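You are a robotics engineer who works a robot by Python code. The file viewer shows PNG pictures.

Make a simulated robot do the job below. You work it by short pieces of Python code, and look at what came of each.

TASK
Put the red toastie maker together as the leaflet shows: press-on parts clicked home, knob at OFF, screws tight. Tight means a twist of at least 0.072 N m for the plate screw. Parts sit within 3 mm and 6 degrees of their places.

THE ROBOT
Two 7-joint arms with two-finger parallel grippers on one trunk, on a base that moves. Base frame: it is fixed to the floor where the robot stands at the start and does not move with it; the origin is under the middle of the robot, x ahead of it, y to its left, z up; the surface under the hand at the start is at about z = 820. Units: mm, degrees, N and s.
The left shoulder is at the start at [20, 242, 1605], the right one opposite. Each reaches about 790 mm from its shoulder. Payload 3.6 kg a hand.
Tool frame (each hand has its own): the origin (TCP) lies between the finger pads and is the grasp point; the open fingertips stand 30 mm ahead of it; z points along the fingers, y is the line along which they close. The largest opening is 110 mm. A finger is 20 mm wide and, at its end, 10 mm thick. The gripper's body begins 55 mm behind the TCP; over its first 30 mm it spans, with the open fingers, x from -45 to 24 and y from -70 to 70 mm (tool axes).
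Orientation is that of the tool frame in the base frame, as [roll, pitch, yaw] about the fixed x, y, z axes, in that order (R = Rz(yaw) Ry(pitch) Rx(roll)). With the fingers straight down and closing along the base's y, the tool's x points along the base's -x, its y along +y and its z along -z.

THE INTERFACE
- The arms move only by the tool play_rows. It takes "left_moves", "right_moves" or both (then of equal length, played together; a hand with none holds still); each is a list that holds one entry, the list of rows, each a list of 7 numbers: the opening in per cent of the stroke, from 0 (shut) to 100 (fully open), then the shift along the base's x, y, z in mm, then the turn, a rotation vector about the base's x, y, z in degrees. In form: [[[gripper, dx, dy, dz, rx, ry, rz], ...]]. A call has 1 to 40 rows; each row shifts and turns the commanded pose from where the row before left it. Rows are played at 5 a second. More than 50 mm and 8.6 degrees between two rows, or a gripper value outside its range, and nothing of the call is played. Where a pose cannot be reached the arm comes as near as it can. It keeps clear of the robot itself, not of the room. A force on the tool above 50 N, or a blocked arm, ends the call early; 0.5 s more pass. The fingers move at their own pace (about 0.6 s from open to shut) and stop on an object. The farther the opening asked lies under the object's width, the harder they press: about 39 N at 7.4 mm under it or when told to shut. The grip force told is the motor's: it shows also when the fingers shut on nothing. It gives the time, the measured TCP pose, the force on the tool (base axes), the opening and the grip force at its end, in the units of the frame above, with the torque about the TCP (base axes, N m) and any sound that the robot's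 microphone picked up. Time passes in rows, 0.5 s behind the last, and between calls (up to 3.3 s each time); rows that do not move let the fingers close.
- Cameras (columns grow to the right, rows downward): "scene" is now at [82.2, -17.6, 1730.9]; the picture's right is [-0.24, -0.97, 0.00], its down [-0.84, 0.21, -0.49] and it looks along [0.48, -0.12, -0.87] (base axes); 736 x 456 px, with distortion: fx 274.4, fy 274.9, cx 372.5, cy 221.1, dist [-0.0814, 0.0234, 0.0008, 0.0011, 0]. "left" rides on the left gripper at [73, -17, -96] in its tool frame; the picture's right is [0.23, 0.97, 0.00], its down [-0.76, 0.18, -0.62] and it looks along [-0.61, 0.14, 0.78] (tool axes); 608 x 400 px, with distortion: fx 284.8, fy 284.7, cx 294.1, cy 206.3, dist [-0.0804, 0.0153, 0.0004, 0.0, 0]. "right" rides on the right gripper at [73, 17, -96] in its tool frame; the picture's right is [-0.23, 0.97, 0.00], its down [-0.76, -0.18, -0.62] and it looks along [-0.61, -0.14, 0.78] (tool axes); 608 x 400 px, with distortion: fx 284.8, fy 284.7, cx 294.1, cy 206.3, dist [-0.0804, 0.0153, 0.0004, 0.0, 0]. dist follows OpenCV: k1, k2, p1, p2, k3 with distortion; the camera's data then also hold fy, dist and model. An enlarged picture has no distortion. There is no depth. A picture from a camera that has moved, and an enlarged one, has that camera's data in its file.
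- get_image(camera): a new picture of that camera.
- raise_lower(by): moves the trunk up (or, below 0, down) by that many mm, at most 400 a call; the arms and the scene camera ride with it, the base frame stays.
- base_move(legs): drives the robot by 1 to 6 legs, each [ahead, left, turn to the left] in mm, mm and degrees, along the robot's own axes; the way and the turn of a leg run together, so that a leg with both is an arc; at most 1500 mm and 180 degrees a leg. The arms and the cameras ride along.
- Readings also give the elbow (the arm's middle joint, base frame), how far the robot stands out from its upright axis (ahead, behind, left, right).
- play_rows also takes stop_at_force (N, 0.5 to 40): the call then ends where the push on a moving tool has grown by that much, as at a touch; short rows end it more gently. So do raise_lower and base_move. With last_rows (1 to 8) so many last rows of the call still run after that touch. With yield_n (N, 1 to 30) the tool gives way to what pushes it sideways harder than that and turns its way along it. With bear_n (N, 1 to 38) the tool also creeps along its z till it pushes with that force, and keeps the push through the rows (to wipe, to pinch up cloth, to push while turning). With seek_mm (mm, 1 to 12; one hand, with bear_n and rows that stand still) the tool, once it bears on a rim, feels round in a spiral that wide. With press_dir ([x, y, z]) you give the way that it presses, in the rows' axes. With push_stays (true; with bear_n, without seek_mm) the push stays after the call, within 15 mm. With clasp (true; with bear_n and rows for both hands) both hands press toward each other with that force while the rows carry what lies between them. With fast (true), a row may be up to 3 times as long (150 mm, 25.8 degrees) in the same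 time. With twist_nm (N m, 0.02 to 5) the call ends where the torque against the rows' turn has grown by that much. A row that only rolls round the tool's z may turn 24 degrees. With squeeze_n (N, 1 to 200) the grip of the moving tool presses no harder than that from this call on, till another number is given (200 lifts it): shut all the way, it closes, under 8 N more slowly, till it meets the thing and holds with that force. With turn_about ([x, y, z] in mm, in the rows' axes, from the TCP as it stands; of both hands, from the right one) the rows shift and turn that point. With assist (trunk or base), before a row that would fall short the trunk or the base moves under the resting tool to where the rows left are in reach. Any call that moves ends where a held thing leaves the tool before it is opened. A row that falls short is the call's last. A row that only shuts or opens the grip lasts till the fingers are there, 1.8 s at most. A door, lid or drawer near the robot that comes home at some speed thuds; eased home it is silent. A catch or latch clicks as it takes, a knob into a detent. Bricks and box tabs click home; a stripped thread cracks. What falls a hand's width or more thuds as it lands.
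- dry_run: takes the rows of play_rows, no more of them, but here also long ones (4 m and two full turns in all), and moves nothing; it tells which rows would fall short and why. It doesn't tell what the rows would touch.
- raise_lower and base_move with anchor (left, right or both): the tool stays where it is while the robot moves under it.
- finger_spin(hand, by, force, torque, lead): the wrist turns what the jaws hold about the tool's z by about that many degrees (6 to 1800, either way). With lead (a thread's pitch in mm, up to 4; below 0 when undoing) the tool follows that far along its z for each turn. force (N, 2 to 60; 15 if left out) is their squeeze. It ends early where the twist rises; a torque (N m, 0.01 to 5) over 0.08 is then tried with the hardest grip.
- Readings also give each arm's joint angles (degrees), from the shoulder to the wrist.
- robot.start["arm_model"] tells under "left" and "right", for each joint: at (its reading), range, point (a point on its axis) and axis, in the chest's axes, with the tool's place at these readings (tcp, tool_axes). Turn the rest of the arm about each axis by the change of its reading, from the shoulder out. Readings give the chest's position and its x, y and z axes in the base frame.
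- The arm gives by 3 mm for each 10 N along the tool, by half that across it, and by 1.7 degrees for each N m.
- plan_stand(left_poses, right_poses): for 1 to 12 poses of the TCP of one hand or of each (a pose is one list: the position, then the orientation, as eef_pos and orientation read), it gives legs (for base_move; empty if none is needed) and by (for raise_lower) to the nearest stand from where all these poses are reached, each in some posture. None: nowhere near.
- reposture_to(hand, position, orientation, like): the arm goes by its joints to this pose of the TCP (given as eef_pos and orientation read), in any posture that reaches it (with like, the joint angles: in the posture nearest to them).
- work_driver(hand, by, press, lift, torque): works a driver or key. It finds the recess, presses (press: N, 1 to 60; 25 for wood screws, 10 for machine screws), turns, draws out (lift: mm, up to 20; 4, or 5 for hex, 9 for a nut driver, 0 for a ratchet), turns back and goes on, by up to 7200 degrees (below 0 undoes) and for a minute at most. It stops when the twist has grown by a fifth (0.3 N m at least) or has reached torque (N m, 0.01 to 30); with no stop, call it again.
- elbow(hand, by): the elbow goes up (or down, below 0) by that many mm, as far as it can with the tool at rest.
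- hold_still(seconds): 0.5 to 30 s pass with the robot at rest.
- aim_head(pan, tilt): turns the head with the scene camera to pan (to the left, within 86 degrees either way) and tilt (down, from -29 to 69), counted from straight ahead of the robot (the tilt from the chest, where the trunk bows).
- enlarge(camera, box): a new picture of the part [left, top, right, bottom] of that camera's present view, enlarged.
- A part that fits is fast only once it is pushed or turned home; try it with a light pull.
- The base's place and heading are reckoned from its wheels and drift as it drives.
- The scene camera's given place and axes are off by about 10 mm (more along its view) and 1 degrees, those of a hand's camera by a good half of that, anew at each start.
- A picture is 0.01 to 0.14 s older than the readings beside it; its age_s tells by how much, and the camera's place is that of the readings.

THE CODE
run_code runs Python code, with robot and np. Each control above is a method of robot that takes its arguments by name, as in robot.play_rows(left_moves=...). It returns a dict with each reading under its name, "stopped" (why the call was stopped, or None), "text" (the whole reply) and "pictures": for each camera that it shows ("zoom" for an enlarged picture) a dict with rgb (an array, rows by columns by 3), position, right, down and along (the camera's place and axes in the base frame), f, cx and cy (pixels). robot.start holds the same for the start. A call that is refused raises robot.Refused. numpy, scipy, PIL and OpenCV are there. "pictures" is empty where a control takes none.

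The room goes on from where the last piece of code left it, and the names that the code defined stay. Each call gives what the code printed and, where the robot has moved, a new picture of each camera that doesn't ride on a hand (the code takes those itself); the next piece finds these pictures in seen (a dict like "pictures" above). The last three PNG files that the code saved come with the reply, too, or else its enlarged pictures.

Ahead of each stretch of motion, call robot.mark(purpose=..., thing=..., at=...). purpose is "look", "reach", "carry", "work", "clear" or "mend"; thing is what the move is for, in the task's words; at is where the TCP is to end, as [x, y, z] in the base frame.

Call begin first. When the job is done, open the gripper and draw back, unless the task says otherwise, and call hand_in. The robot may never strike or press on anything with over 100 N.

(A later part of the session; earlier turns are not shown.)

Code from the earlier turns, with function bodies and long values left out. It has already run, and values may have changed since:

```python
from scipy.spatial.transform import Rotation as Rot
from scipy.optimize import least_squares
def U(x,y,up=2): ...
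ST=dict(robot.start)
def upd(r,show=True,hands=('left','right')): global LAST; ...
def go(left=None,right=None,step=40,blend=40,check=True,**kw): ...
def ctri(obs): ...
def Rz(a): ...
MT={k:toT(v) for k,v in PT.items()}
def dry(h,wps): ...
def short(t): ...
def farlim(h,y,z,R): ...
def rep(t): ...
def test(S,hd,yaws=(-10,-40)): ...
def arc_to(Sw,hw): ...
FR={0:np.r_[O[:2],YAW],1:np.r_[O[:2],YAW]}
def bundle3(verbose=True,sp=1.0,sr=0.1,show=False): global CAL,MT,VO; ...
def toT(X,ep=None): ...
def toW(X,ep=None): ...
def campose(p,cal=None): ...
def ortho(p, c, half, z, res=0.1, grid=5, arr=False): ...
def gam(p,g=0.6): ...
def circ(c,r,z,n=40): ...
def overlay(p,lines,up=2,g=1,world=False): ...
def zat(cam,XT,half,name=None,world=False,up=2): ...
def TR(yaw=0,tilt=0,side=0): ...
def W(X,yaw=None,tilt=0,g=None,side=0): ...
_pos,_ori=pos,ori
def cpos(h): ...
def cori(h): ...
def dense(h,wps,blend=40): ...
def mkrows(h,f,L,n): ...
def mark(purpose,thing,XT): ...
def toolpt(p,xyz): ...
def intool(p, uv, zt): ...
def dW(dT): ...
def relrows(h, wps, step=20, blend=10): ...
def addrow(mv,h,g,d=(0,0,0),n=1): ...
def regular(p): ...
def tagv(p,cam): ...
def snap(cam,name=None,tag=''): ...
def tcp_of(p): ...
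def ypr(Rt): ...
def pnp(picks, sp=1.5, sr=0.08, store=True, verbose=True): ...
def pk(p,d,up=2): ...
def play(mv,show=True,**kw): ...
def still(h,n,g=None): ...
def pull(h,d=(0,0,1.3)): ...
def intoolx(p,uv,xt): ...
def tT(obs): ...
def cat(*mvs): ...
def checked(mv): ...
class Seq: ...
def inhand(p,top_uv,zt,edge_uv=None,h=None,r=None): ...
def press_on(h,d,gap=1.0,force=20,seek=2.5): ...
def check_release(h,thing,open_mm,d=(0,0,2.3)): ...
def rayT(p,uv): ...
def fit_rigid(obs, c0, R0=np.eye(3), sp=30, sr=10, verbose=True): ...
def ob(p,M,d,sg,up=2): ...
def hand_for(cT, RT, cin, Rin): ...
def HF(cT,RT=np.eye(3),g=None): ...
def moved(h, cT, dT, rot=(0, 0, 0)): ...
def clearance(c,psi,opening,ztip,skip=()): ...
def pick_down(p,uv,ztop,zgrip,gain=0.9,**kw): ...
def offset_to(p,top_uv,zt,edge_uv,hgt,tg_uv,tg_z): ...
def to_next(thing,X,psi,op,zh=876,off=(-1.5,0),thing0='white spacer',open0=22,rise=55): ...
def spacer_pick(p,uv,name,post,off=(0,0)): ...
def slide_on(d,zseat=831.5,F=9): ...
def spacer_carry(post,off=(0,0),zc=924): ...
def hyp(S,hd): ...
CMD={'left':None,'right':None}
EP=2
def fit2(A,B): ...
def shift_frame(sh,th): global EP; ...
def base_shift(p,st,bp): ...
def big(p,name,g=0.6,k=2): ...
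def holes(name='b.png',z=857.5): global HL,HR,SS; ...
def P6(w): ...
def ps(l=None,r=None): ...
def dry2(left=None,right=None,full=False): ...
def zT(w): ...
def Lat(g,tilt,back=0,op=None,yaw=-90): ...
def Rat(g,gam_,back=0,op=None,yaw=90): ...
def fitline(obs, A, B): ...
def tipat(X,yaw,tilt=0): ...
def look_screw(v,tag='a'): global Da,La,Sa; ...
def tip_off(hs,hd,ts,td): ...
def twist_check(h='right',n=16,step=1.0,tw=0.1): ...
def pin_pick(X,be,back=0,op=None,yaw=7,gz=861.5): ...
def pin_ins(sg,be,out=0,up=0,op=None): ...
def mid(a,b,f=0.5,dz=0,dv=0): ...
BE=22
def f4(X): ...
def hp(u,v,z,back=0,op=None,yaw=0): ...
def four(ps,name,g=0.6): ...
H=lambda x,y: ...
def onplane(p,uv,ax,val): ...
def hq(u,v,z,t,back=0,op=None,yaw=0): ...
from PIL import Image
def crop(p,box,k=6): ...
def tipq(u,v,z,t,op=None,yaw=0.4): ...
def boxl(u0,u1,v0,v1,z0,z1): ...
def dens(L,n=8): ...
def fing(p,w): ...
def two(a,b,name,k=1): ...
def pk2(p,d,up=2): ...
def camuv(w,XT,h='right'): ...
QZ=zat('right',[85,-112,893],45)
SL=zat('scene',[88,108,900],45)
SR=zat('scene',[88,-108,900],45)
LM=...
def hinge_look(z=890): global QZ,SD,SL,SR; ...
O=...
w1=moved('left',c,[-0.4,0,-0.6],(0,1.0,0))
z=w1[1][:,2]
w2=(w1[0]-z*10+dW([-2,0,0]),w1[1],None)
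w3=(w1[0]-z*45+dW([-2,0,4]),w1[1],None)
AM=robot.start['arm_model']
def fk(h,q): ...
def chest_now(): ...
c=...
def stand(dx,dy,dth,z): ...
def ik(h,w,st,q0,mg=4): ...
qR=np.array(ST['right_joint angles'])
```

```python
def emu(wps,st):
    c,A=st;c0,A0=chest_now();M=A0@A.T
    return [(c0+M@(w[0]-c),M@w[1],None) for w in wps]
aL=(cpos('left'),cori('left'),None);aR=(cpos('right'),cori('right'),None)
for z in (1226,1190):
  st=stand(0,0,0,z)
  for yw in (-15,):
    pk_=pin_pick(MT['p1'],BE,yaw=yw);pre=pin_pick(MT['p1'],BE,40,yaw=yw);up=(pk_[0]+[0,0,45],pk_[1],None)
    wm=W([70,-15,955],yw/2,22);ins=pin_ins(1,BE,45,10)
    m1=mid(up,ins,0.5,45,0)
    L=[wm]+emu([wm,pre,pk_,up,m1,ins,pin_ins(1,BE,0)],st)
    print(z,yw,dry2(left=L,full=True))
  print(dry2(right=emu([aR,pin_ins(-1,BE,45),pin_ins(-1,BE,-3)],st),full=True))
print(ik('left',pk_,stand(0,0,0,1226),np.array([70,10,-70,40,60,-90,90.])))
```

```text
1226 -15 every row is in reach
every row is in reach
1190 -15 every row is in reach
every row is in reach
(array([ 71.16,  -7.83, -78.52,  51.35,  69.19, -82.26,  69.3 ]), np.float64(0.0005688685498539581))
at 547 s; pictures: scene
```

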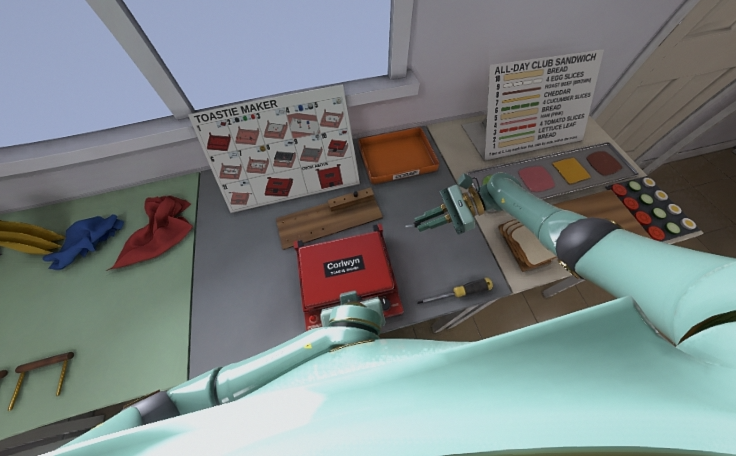

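```python
YW=-15
wm=W([60,-20,955],YW/2,22,30)
print(dry2(left=[wm]))
pre=pin_pick(MT['p1'],BE,35,op=26,yaw=YW)
mark('reach','hinge pin',toT(pin_pick(MT['p1'],BE,yaw=YW)[0]))
r=go(left=[W([-90,-2,950],0,22),wm],step=40,blend=20)
r=robot.raise_lower(by=-200,anchor='both');upd(r);CMD['left']=None;CMD['right']=None
print(toT(_pos('left')),toT(_pos('right')),ST['chest position'])
assert abs(toT(_pos('left'))[2]-955)<10 and not r['stopped']
r=go(left=[W([165,-55,945],YW,22),pre],step=35,blend=25)
K11=snap('left');big(K11,'l.png',0.8)
KZ=zat('left',MT['p1'],30,'a.png');SZ=zat('scene',MT['p1'],50,'b.png')
```

```text
every row is in reach
t 549.3 stopped: None | 
  left [ 616.  -171.1  956.2] [180.   22.1 161.4] F [-0.4 -0.6  0.5] T [-0.01 -0.03 -0.02] w 29.9 g 0.1 q [ 35.   5. -71.  79.  41. -90.  87.]
   T [ 58.24 -19.45 956.2 ] read-pred [-1.76  0.55  1.2 ] [-0.03 -0.09 -0.27] elbow [-148.4   247.47 1168.6 ]
t 553.0 stopped: None | 
  left [ 616.6 -169.3  955.2] [-179.9   22.1  161.4] F [ 0.  -0.3  0.3] T [-0.01 -0.03 -0.02] w 29.9 g 0.0 q [  38.   -3.  -52.  111.   77. -157.  116.]
  right [ 574.6 -378.1  936.8] [179.5 -67.9  79.8] F [-0.2 -0.3  0. ] T [ 0.02  0.03 -0.02] w 12.3 g 38.3 q [ 21.  56. -28.  97. 147. -80. 116.]
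[ 58.5  -17.57 955.2 ] [  56.48 -230.54  936.8 ] [255.2, -82.0, 1226.4]
t 555.0 stopped: None | 
  left [ 762.6 -246.8  916.9] [179.9  21.9 154.7] F [-0.5 -0.1 -0.5] T [-0.02  0.01 -0.02] w 26.8 g 0.0 q [  60.   -9.  -54.   62.   56. -102.   69.]
   T [216.46 -66.25 916.9 ] read-pred [ 0.69  0.61 -0.43] [0.13 0.05 0.57] elbow [ -39.93  166.92 1059.3 ]
at 555 s; pictures: scene, l.png, a.png, b.png
```

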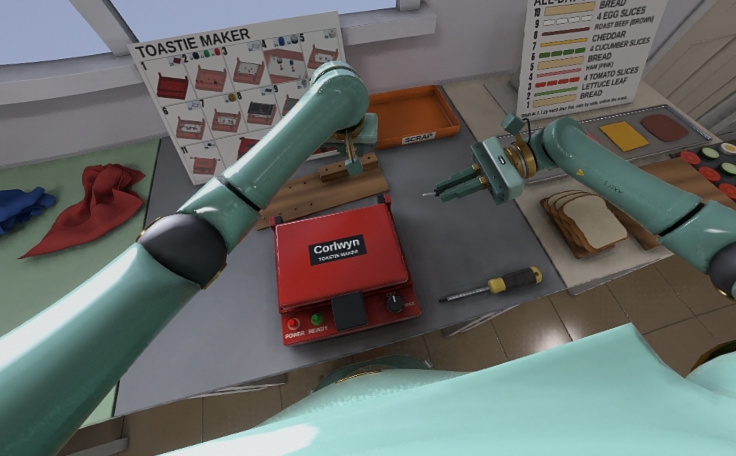

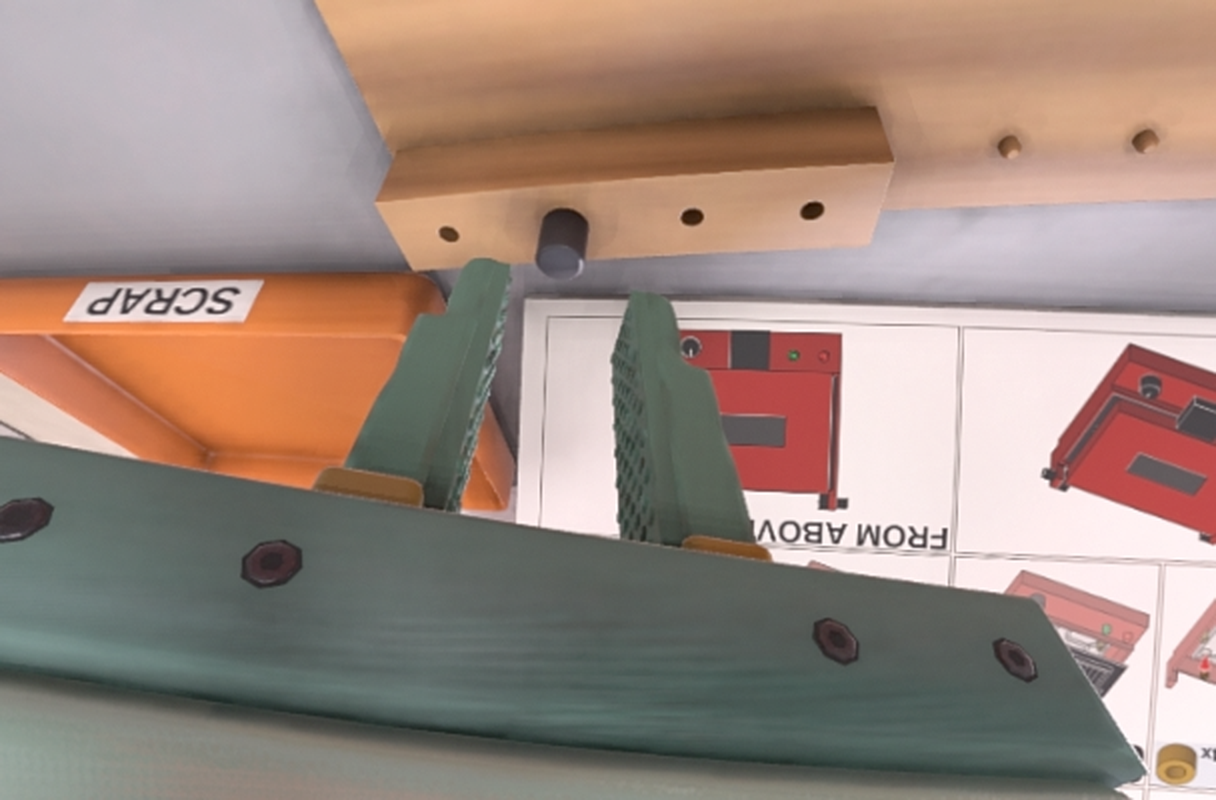

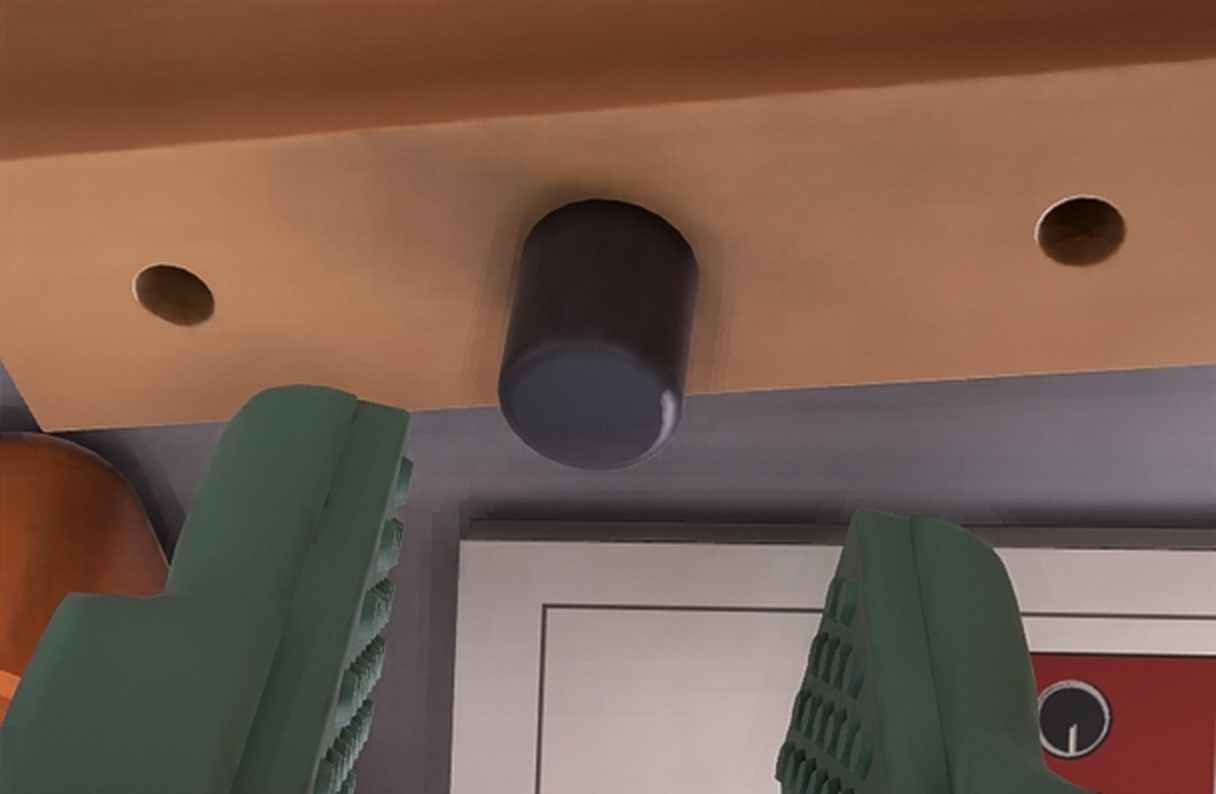

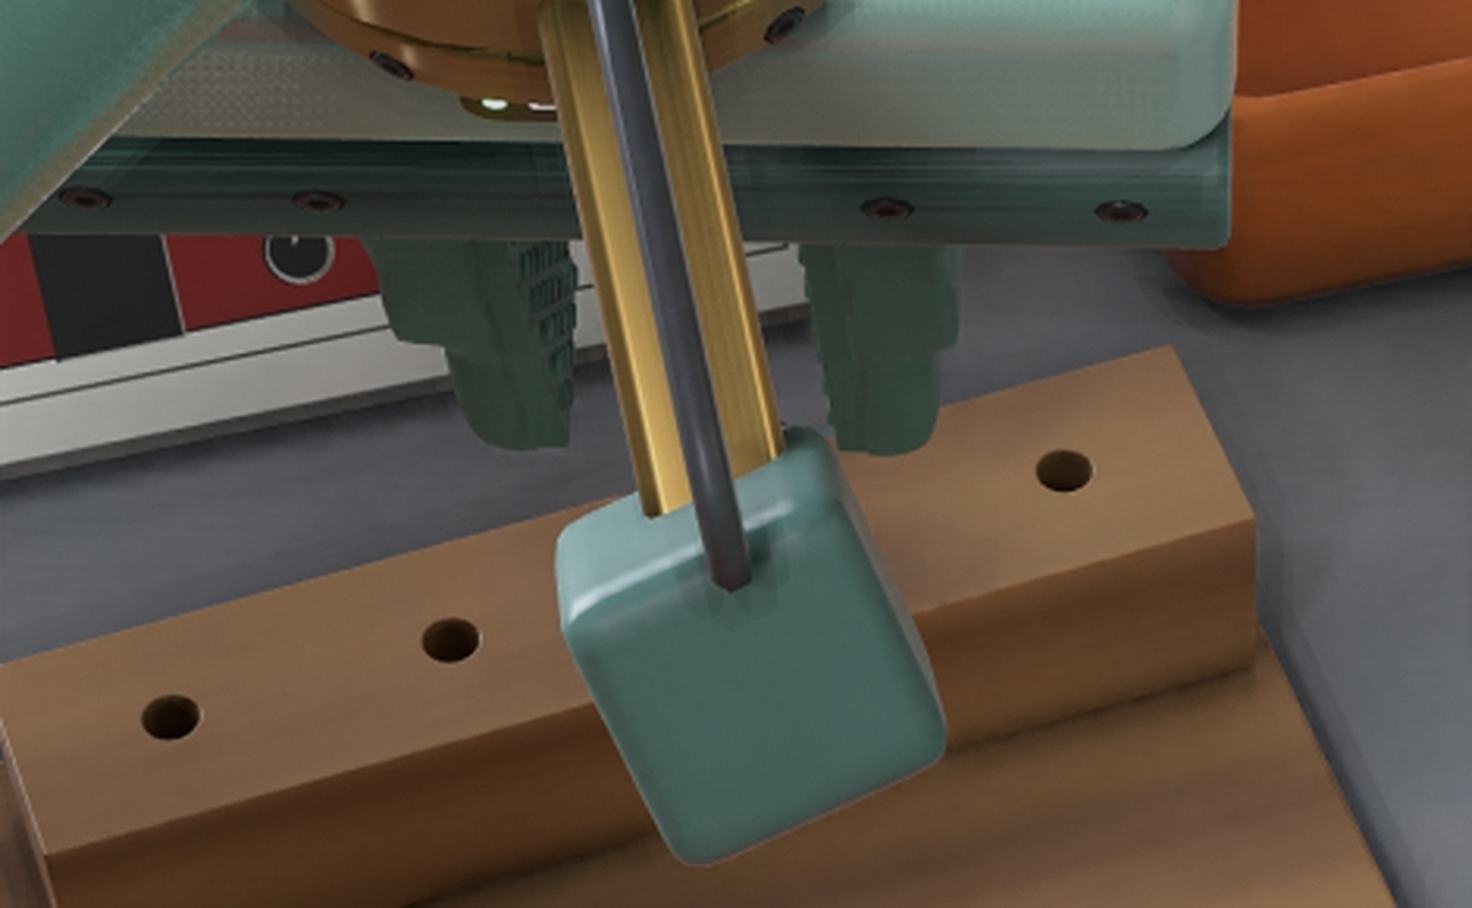

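```python
top=onplane(KZ,U(591,402),2,864.6);e1=onplane(KZ,U(498,392),2,863.8);e2=onplane(KZ,U(684,412),2,863.8)
print(top,np.linalg.norm(e1-e2),'holes',onplane(KZ,U(174,294),2,850.5),onplane(KZ,U(1080,230),2,850.5))
pt=(toW(top)-_pos('left'))@_ori('left');print('top in tool',pt)
d=_ori('left')@(pt-np.array([1.5,0,22.0]))
print('move',d@Rz(FR[EP][2]))
mark('reach','hinge pin',toT(cpos('left')+d))
r=go(left=[(cpos('left')+d,cori('left'),22/1.1)],step=9)
KZ2=zat('left',top,30,'a.png')
```

```text
[234.11 -73.31 864.6 ] 13.929630566417133 holes [ 237.84 -109.07  850.5 ] [229.23 -38.04 850.5 ]
top in tool [ 2.01 -2.52 55.55]
move [ 11.04  -5.39 -31.33]
t 556.4 stopped: None | 
  left [ 773.3 -257.2  886.8] [179.8  22.4 154.4] F [-0.4 -0.1 -1.2] T [ 0.04 -0.02 -0.02] w 23.0 g 0.1 q [ 61. -12. -57.  52.  52. -91.  64.]
   T [228.92 -74.45 886.8 ] read-pred [ 2.11 -2.2   0.8 ] [-0.01 -0.44  0.31] elbow [ -42.38  157.39 1063.4 ]
at 556 s; pictures: scene, a.png
```

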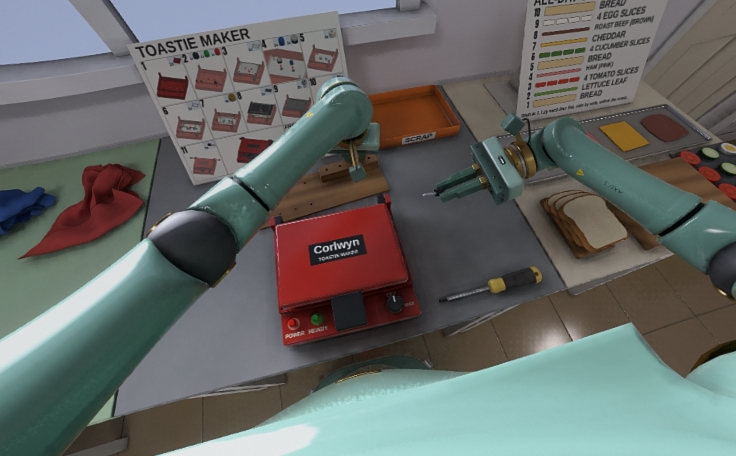

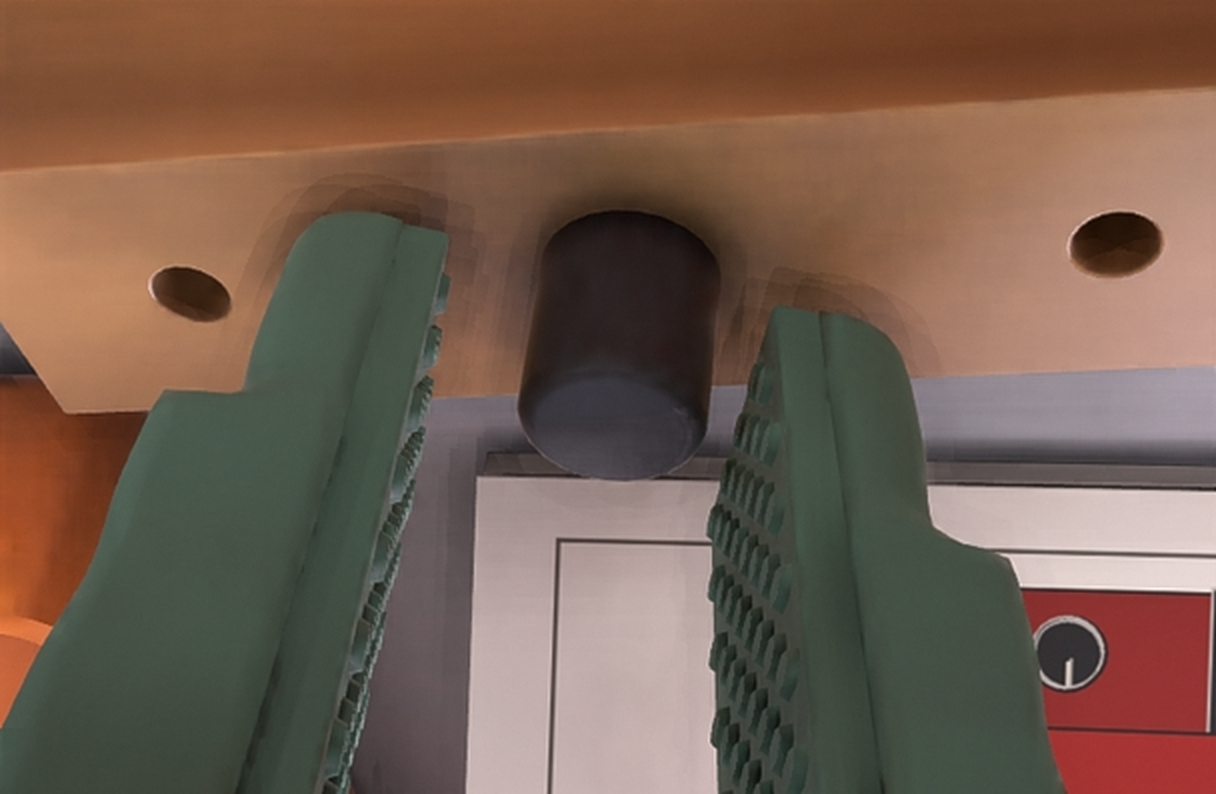

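```python
for z in (864,864.6,865.3):
    top=onplane(KZ2,U(613,418),2,z);e1=onplane(KZ2,U(517,408),2,z-0.8);e2=onplane(KZ2,U(709,425),2,z-0.8)
    h1,h2=onplane(KZ2,U(190,293),2,z-14.1),onplane(KZ2,U(1116,244),2,z-14.1)
    print(top,np.linalg.norm(e1-e2),np.linalg.norm(h1-h2),(toW(top)-_pos('left'))@_ori('left'))
print(np.linalg.norm(np.array([237.84,-109.07])-[229.23,-38.04]), intool(KZ2,U(447,235),30),intool(KZ2,U(776,307),30))
```

```text
[236.49 -73.32 864.  ] 14.386993975470432 73.21707109774191 [ 2.19  2.94 23.77]
[235.74 -73.2  864.6 ] 14.283439371864047 72.76258372956353 [ 2.66  2.87 22.93]
[234.86 -73.06 865.3 ] 14.162625667656622 72.23234846668885 [ 3.21  2.79 21.94]
71.54993361282735 [  9.78 -12.41  30.  ] [ 9.69 12.36 30.  ]
at 556 s; pictures: none, as the robot has not moved
```

```python
d=_ori('left')@np.array([1.3,2.6,-0.3])
r=go(left=[(cpos('left')+d,cori('left'),19/1.1)],step=2)
KZ3=zat('left',top,30,'a.png')
r=Seq('left').grip(0).run()
KZ4=zat('left',top,30,'b.png')
```

```text
t 557.1 stopped: None | 
  left [ 770.8 -252.3  884.2] [179.8  22.4 154.4] F [-0.3 -0.3 -0.1] T [0.02 0.02 0.03] w 18.5 g 0.0 q [ 60. -11. -56.  53.  52. -92.  64.]
   T [225.55 -70.11 884.2 ] read-pred [-0.65 -0.71 -1.59] [-0.01 -0.44  0.31] elbow [ -42.5   160.12 1061.6 ]
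rows 1
t 557.7 stopped: None | 
  left [ 771.2 -252.5  884.6] [179.8  22.3 154.5] F [-0.4 -0.4 -0.2] T [0.01 0.   0.03] w 12.6 g 39.3 q [ 60. -11. -56.  53.  52. -92.  64.]
   T [225.98 -70.23 884.6 ] read-pred [-0.22 -0.83 -1.19] [ 0.04 -0.35  0.41] elbow [ -42.17  158.96 1059.5 ]
at 558 s; pictures: scene, a.png, b.png
```

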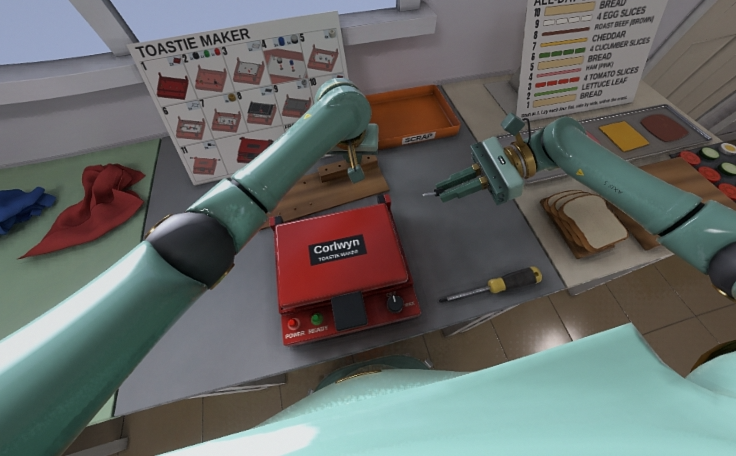

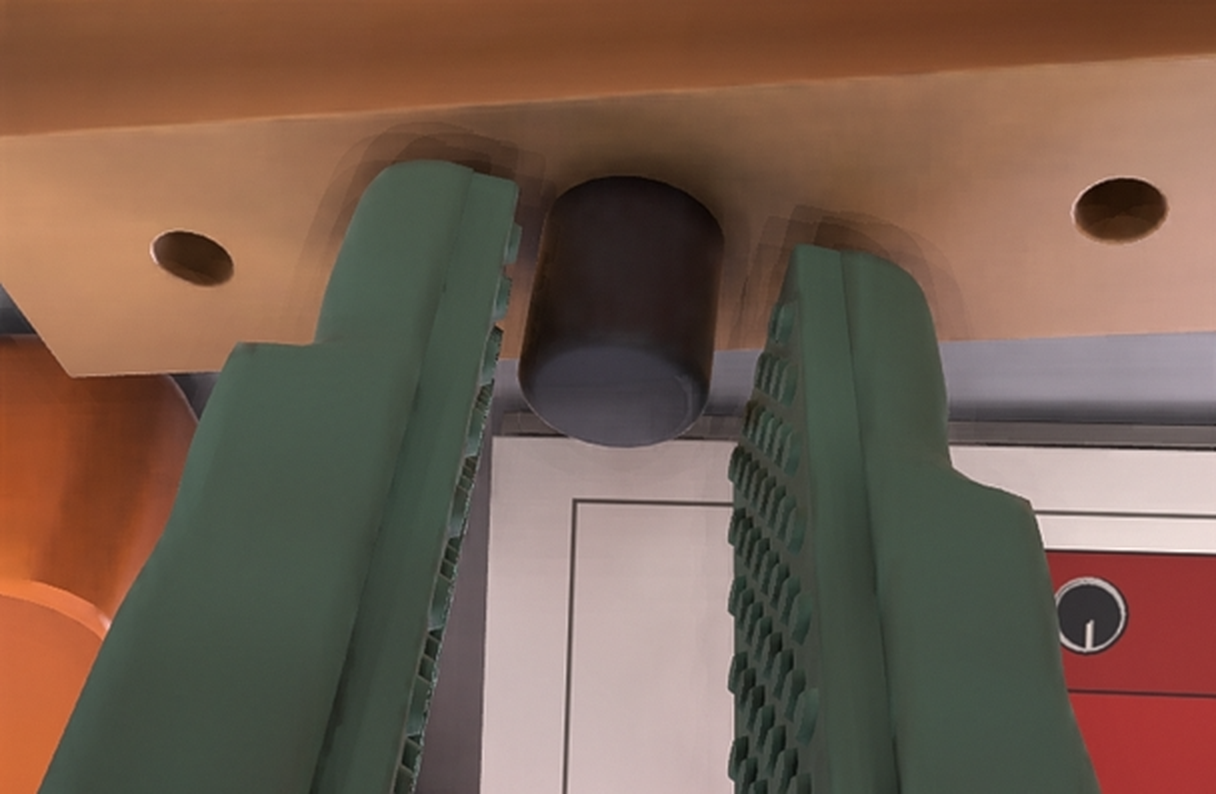

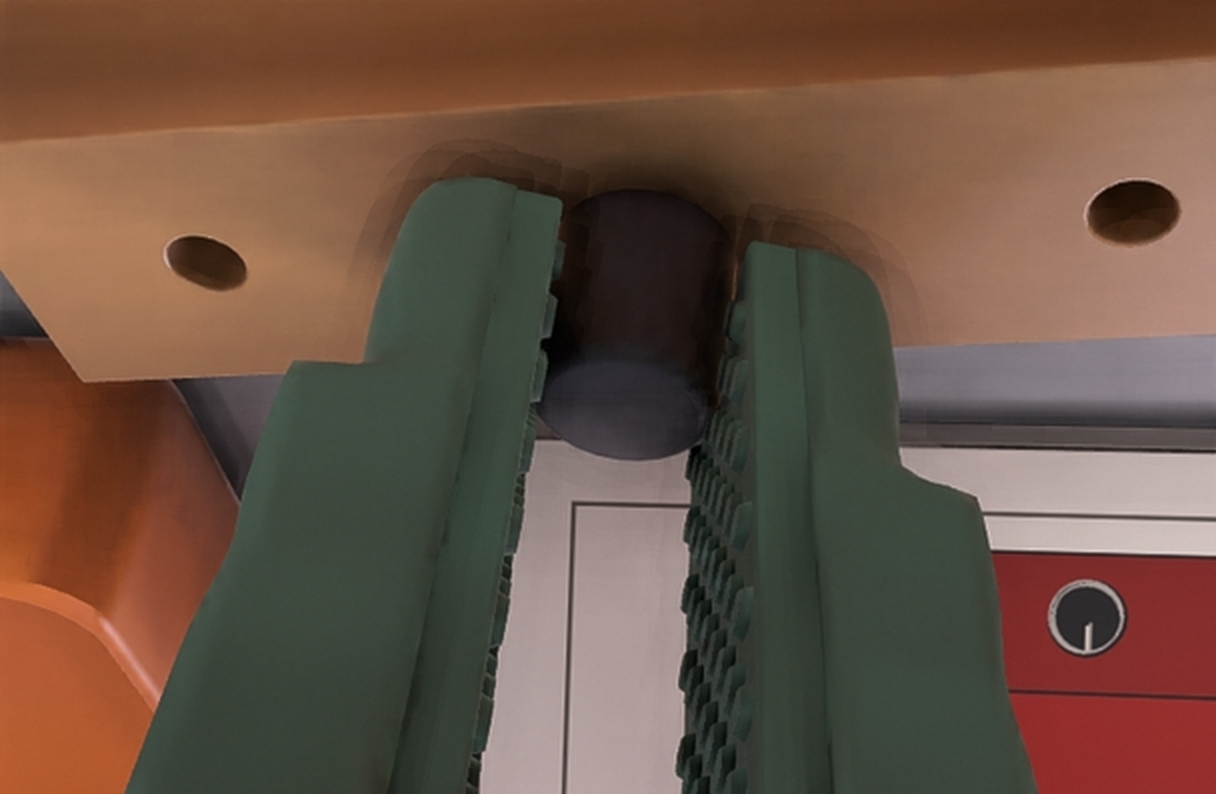

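```python
def pin_ins(sg,be,out=0,up=0,op=None):
    R=TR(90*sg,-(90-be));return (toW([90,sg*(131+out),878+up])-R@np.array([3,0,24.]),R,None if op is None else op/1.1)
a=(cpos('left'),cori('left'),None);up=(a[0]+[0,0,33],a[1],None);up2=(a[0]+dW([-8,10,55]),a[1],None)
ins=pin_ins(1,BE,36,0);ins2=pin_ins(1,BE,46,22)
m1=mid(up2,ins2,0.5,28,25)
LW=[up,up2,m1,ins2,ins]
print(dry2(left=LW,full=True), dry2(right=[pin_ins(-1,BE,52,14),pin_ins(-1,BE,36)]))
KP=np.array([[16,0,57],[10,15,30],[10,-15,30],[-10,15,30],[-10,-15,30]]+[[x,y,z] for x in(-45,24) for y in(-70,70) for z in(-55,-85)]+[[73+x,-17+y,-96+z] for x in(-20,25) for y in(-20,20) for z in(-30,15)])
for A_,B_ in zip(LW[:-1],LW[1:]):
    for f in (0,0.33,0.66):
        w=mid(A_,B_,f);P=toT(w[0]+KP@w[1].T);over=(P[:,0]<110)&(np.abs(P[:,1])<130)
        print(toT(w[0]).round(),'tip',P[0].round(),'minz',P[:,2].min().round(),'over lid',P[over,2].min().round() if over.any() else None,'max u',P[:,0].max().round())
```

```text
every row is in reach every row is in reach
[226. -69. 919.] tip [232. -71. 860.] minz 860.0 over lid 957.0 max u 265.0
[224. -66. 926.] tip [230. -68. 867.] minz 867.0 over lid 964.0 max u 262.0
[221. -63. 933.] tip [227. -64. 874.] minz 874.0 over lid 972.0 max u 259.0
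[218. -59. 941.] tip [224. -61. 882.] minz 882.0 over lid 979.0 max u 257.0
[197.  -8. 944.] tip [191. -20. 887.] minz 887.0 over lid 1005.0 max u 232.0
[176.  43. 948.] tip [162.  19. 896.] minz 896.0 over lid 1030.0 max u 237.0
[154.  95. 951.] tip [136.  59. 909.] minz 909.0 over lid 1054.0 max u 238.0
[133. 130. 937.] tip [116.  82. 906.] minz 904.0 over lid None max u 226.0
[112. 165. 922.] tip [101. 109. 903.] minz 894.0 over lid 903.0 max u 201.0
[ 90. 200. 906.] tip [ 90. 142. 900.] minz 885.0 over lid None max u 160.0
[ 90. 197. 899.] tip [ 90. 138. 892.] minz 878.0 over lid None max u 160.0
[ 90. 194. 892.] tip [ 90. 135. 885.] minz 871.0 over lid None max u 160.0
at 558 s; pictures: scene
```

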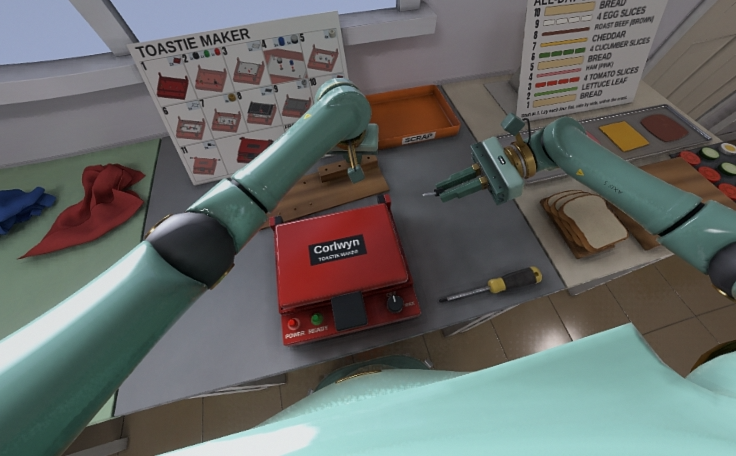

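```python
ins2=pin_ins(1,BE,50,24);ins2=(ins2[0]+dW([6,0,0]),ins2[1],None);m1=mid(up2,ins2,0.5,30,35)
ins=pin_ins(1,BE,35,0)
mark('carry','hinge pin',toT(ins[0]))
r=go(left=[up],step=7,stop_at_force=10)
assert not r['stopped']
r=go(left=[up2,m1,ins2,ins],right=[pin_ins(-1,BE,52,14),pin_ins(-1,BE,35)],step=28,blend=20)
def pin_look(out=35):
    global QZ,KZ,SL,SR
    QZ=zat('right',[90,-118-out/2,878],32);KZ=zat('left',[90,118+out/2,878],32);SL=zat('scene',[90,118+out/2,878],32);SR=zat('scene',[90,-118-out/2,878],32)
    big(KZ,'a.png',0.7);big(QZ,'b.png',0.7)
    A=Image.fromarray(gam(SL,0.6)['rgb']);B=Image.fromarray(gam(SR,0.6)['rgb']);im=Image.new('RGB',(A.width*2,A.height*4));
    im.paste(A.resize((A.width*2,A.height*2),Image.LANCZOS),(0,0));im.paste(B.resize((A.width*2,A.height*2),Image.LANCZOS),(0,A.height*2));im.save('c.png');print('second scene picture starts at row',A.height*2)
pin_look()
```

```text
t 559.7 stopped: None | 
  left [ 771.4 -251.8  919.2] [179.8  22.3 154.5] F [-0.4 -0.1 -0.7] T [-0.01  0.02  0.  ] w 12.6 g 39.4 q [ 62. -11. -54.  58.  55. -99.  67.]
   T [226.04 -69.51 919.2 ] read-pred [-0.15 -0.1   0.41] [ 0.04 -0.35  0.41] elbow [ -39.88  166.12 1069.1 ]
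t 566.4 stopped: None | 
  left [686.7  27.9 883.9] [ 180.   -67.7 -101.2] F [-0.1 -0.1  0.6] T [ 0.01 -0.02 -0.01] w 12.6 g 39.4 q [  20.   25.   -7.   84.  128. -108.  131.]
  right [ 617.5 -344.4  887.1] [179.6 -68.   79.6] F [ 0.3  0.6 -0.3] T [-0.02  0.03  0.01] w 12.3 g 39.1 q [ 28.  44. -34.  85. 140. -81. 114.]
   T [ 90.29 189.29 883.9 ] read-pred [ 0.29 -0.08 -0.31] [ 0.29 -0.06 -0.37] elbow [-198.12  369.5   952.4 ]
   T [  92.29 -189.38  887.1 ] read-pred [ 2.29 -0.    2.89] [-0.03 -0.15  0.06] elbow [-181.38 -442.72 1014.7 ]
second scene picture starts at row 908
at 566 s; pictures: scene, a.png, b.png, c.png
```

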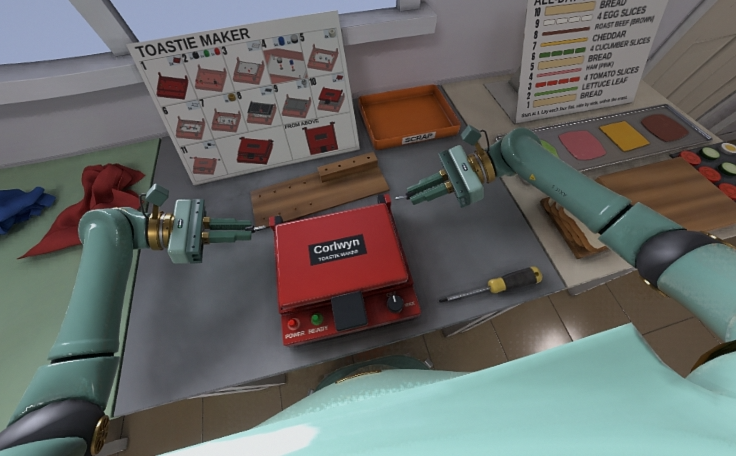

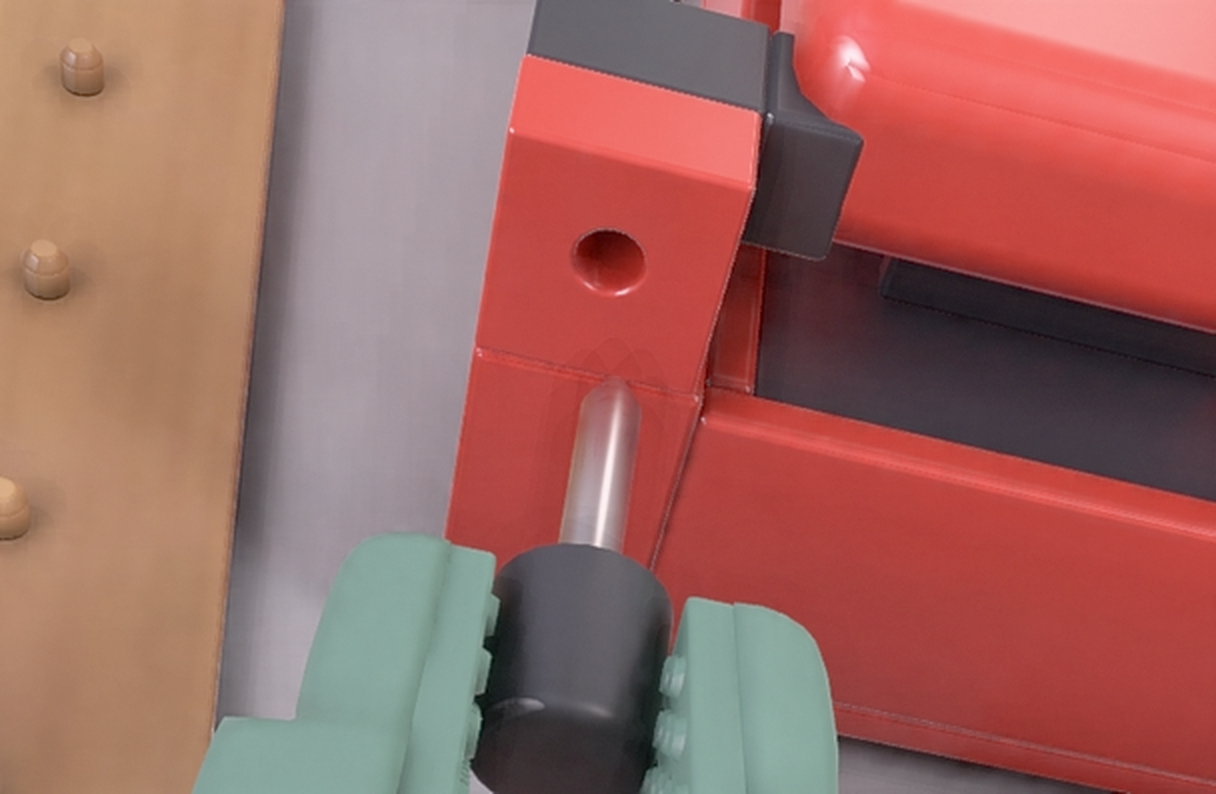

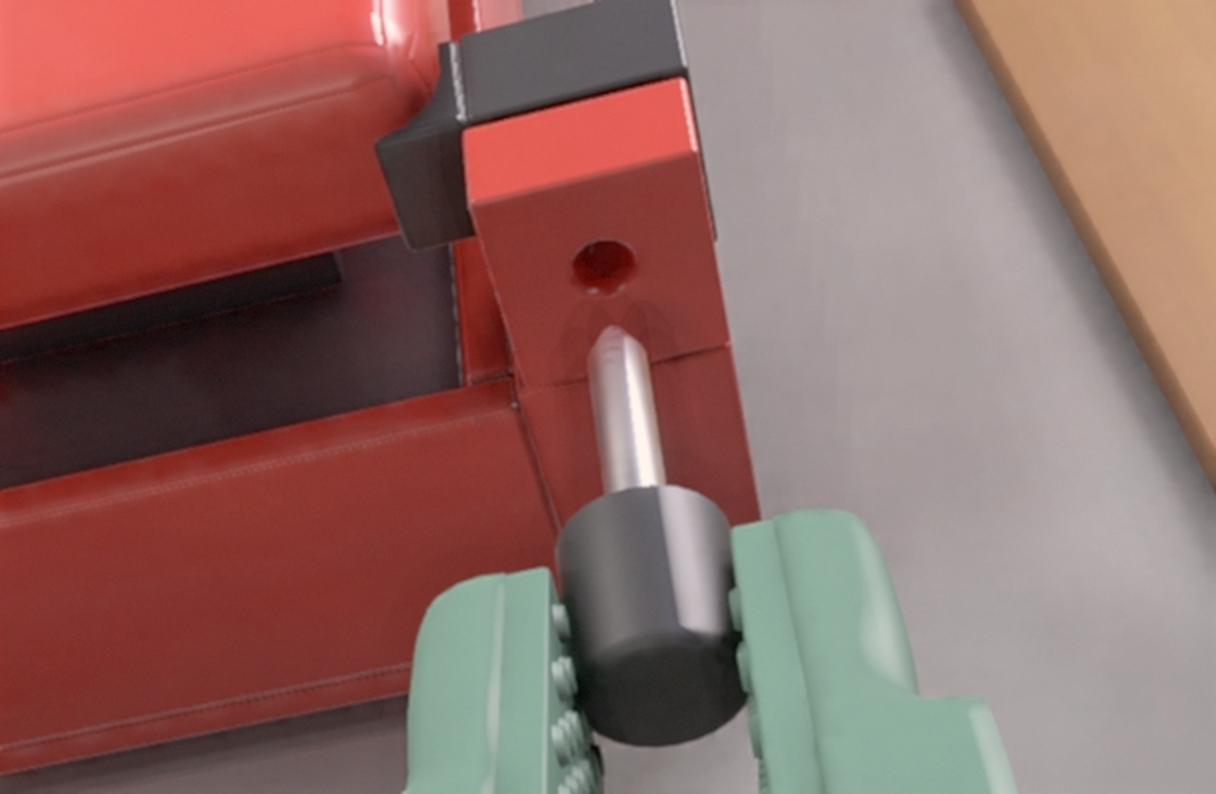

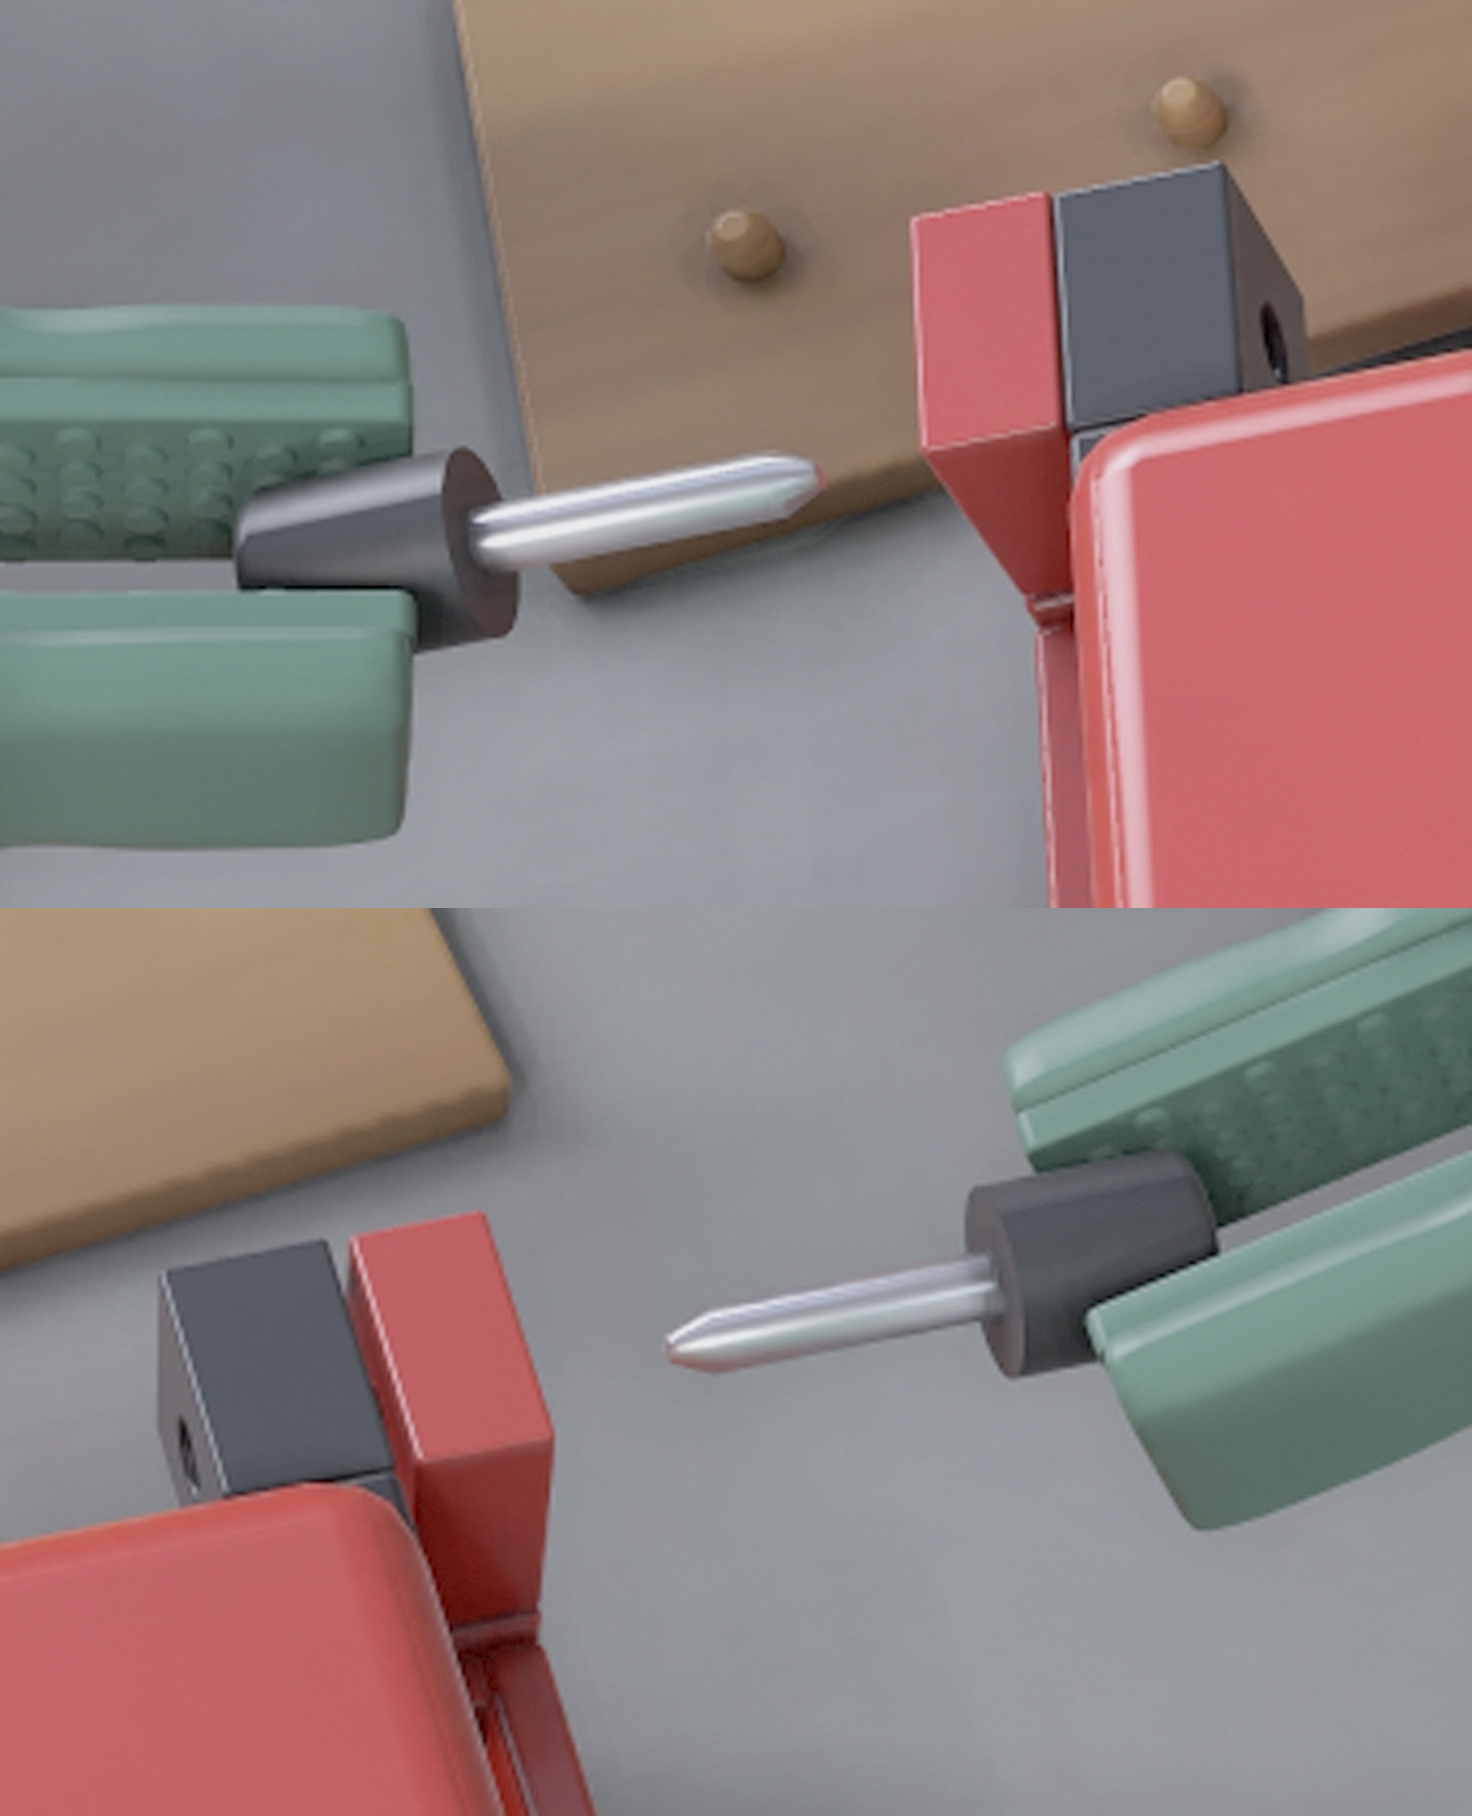

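```python
pnp(pk2(KZ,{'LBi':(524,55),'LFi':(761,112),'LBo':(508,131),'LFo':(756,191),'LBl':(475,351),'LFl':(699,398),'LH':(608,262)}),sp=3,sr=0.15)
pnp(pk2(QZ,{'RFi':(462,131),'RBi':(685,76),'RFo':(470,208),'RBo':(698,151),'RFl':(520,388),'RBl':(729,344),'RH':(605,267)}),sp=3,sr=0.15)
pnp(pk2(SL,{'LBo':(911,219),'LBi':(1048,193),'LFo':(924,449),'LFi':(1064,425)})+pk2(SR,{'RBi':(349,328),'RBo':(485,304),'RFi':(415,555),'RFo':(554,528)}))
def plane(p,a,b):
    o,v1=rayT(p,U(*a));o,v2=rayT(p,U(*b));n=np.cross(v1,v2);return o,n/np.linalg.norm(n)
def axis(p1,l1,p2,l2,vs):
    (o1,n1),(o2,n2)=plane(p1,*l1),plane(p2,*l2);out=[]
    for v in vs: out.append(np.linalg.solve(np.array([n1,n2,[0,1,0]]),[n1@o1,n2@o2,v]))
    return np.array(out)
tipL=tT([(KZ,U(615,381)),(SL,U(821,477))]);tipR=tT([(QZ,U(613,329)),(SR,U(668,443))]);print(tipL,tipR)
print(axis(KZ,[(608,420),(594,540)],SL,[(770,486),(500,535)],[tipL[0][1],tipL[0][1]+24]))
print(axis(QZ,[(619,365),(634,480)],SR,[(718,433),(980,380)],[tipR[0][1],tipR[0][1]-24]))
print(onplane(SL,U(484,537),0,tipL[0][0]),onplane(SR,U(992,377),0,tipR[0][0]))
print('hole dia',onplane(KZ,U(571,255),1,120),onplane(KZ,U(646,269),1,120),onplane(KZ,U(611,229),1,120),onplane(KZ,U(606,296),1,120),'pin dia',onplane(KZ,U(577,420),2,877),onplane(KZ,U(639,424),2,877))
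```

```text
pnp [-0.01 -0.09 -0.05 -1.44  1.42  0.01] res [-0.  -0.7  0.5  0.3  0.5 -0.1 -0.5 -0.4 -0.2 -0.7 -3.4  0.6  1.   1.4]
pnp [-0.05 -0.04  0.   -1.88 -2.62  1.76] res [ 0.3 -0.8 -0.9  0.2 -0.4 -1.8 -0.5  0.   3.8  0.7  1.1 -0.1 -0.6  1.2]
pnp [-0.01  0.01  0.01 -1.12 -0.13  0.73] res [-0.3 -0.5  0.6 -0.8 -0.6  1.5  0.3  0.6 -0.5 -0.4 -0.2 -0.9  0.3  0.5  0.6  0.4]
(array([ 88.03, 130.81, 875.58]), array([0.02, 0.25])) (array([  90.25, -130.94,  880.91]), array([0.04, 0.41]))
[[ 88.18 130.81 874.93]
 [ 87.96 154.81 876.01]]
[[  90.32 -130.94  880.09]
 [  90.19 -154.94  880.53]]
[ 88.03 154.42 876.01] [  90.25 -155.04  880.52]
hole dia [ 93.33 120.   878.05] [ 86.96 120.   878.39] [ 90.54 120.   881.41] [ 89.72 120.   874.8 ] pin dia [ 90.75 137.69 877.  ] [ 85.79 136.62 877.  ]
at 566 s; pictures: none, as the robot has not moved
```

```python
mark('carry','hinge pin',toT(pin_ins(1,BE,25)[0]))
wl=moved('left',[88.1,130.8,875.3],[1.9,-9.3,2.6],(-1.2,0,0));wr=moved('right',[90.3,-130.9,880.5],[-0.3,9.4,-2.5])
r=go(left=[wl],right=[wr],step=3)
pin_look(25)
```

```text
t 567.7 stopped: None | 
  left [687.3  17.1 884.9] [178.6 -69.1 -99.9] F [ 0.7 -0.3 -0.8] T [-0.02  0.   -0.01] w 12.6 g 38.4 q [  21.   24.   -8.   84.  128. -107.  131.]
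  right [ 618.4 -336.7  884.1] [179.6 -68.   79.6] F [-0.4 -0.6  0.1] T [0.04 0.02 0.01] w 12.3 g 39.1 q [ 28.  43. -35.  85. 139. -80. 114.]
   T [ 92.91 178.8  884.9 ] read-pred [ 1.01 -1.45 -0.68] [ 0.19  0.47 -0.38] elbow [-195.05  364.08  953.  ]
   T [  91.72 -181.65  884.1 ] read-pred [ 2.02 -1.67  2.39] [-0.03 -0.15  0.06] elbow [-175.1  -439.89 1008.5 ]
second scene picture starts at row 908
at 568 s; pictures: scene, a.png, b.png, c.png
```

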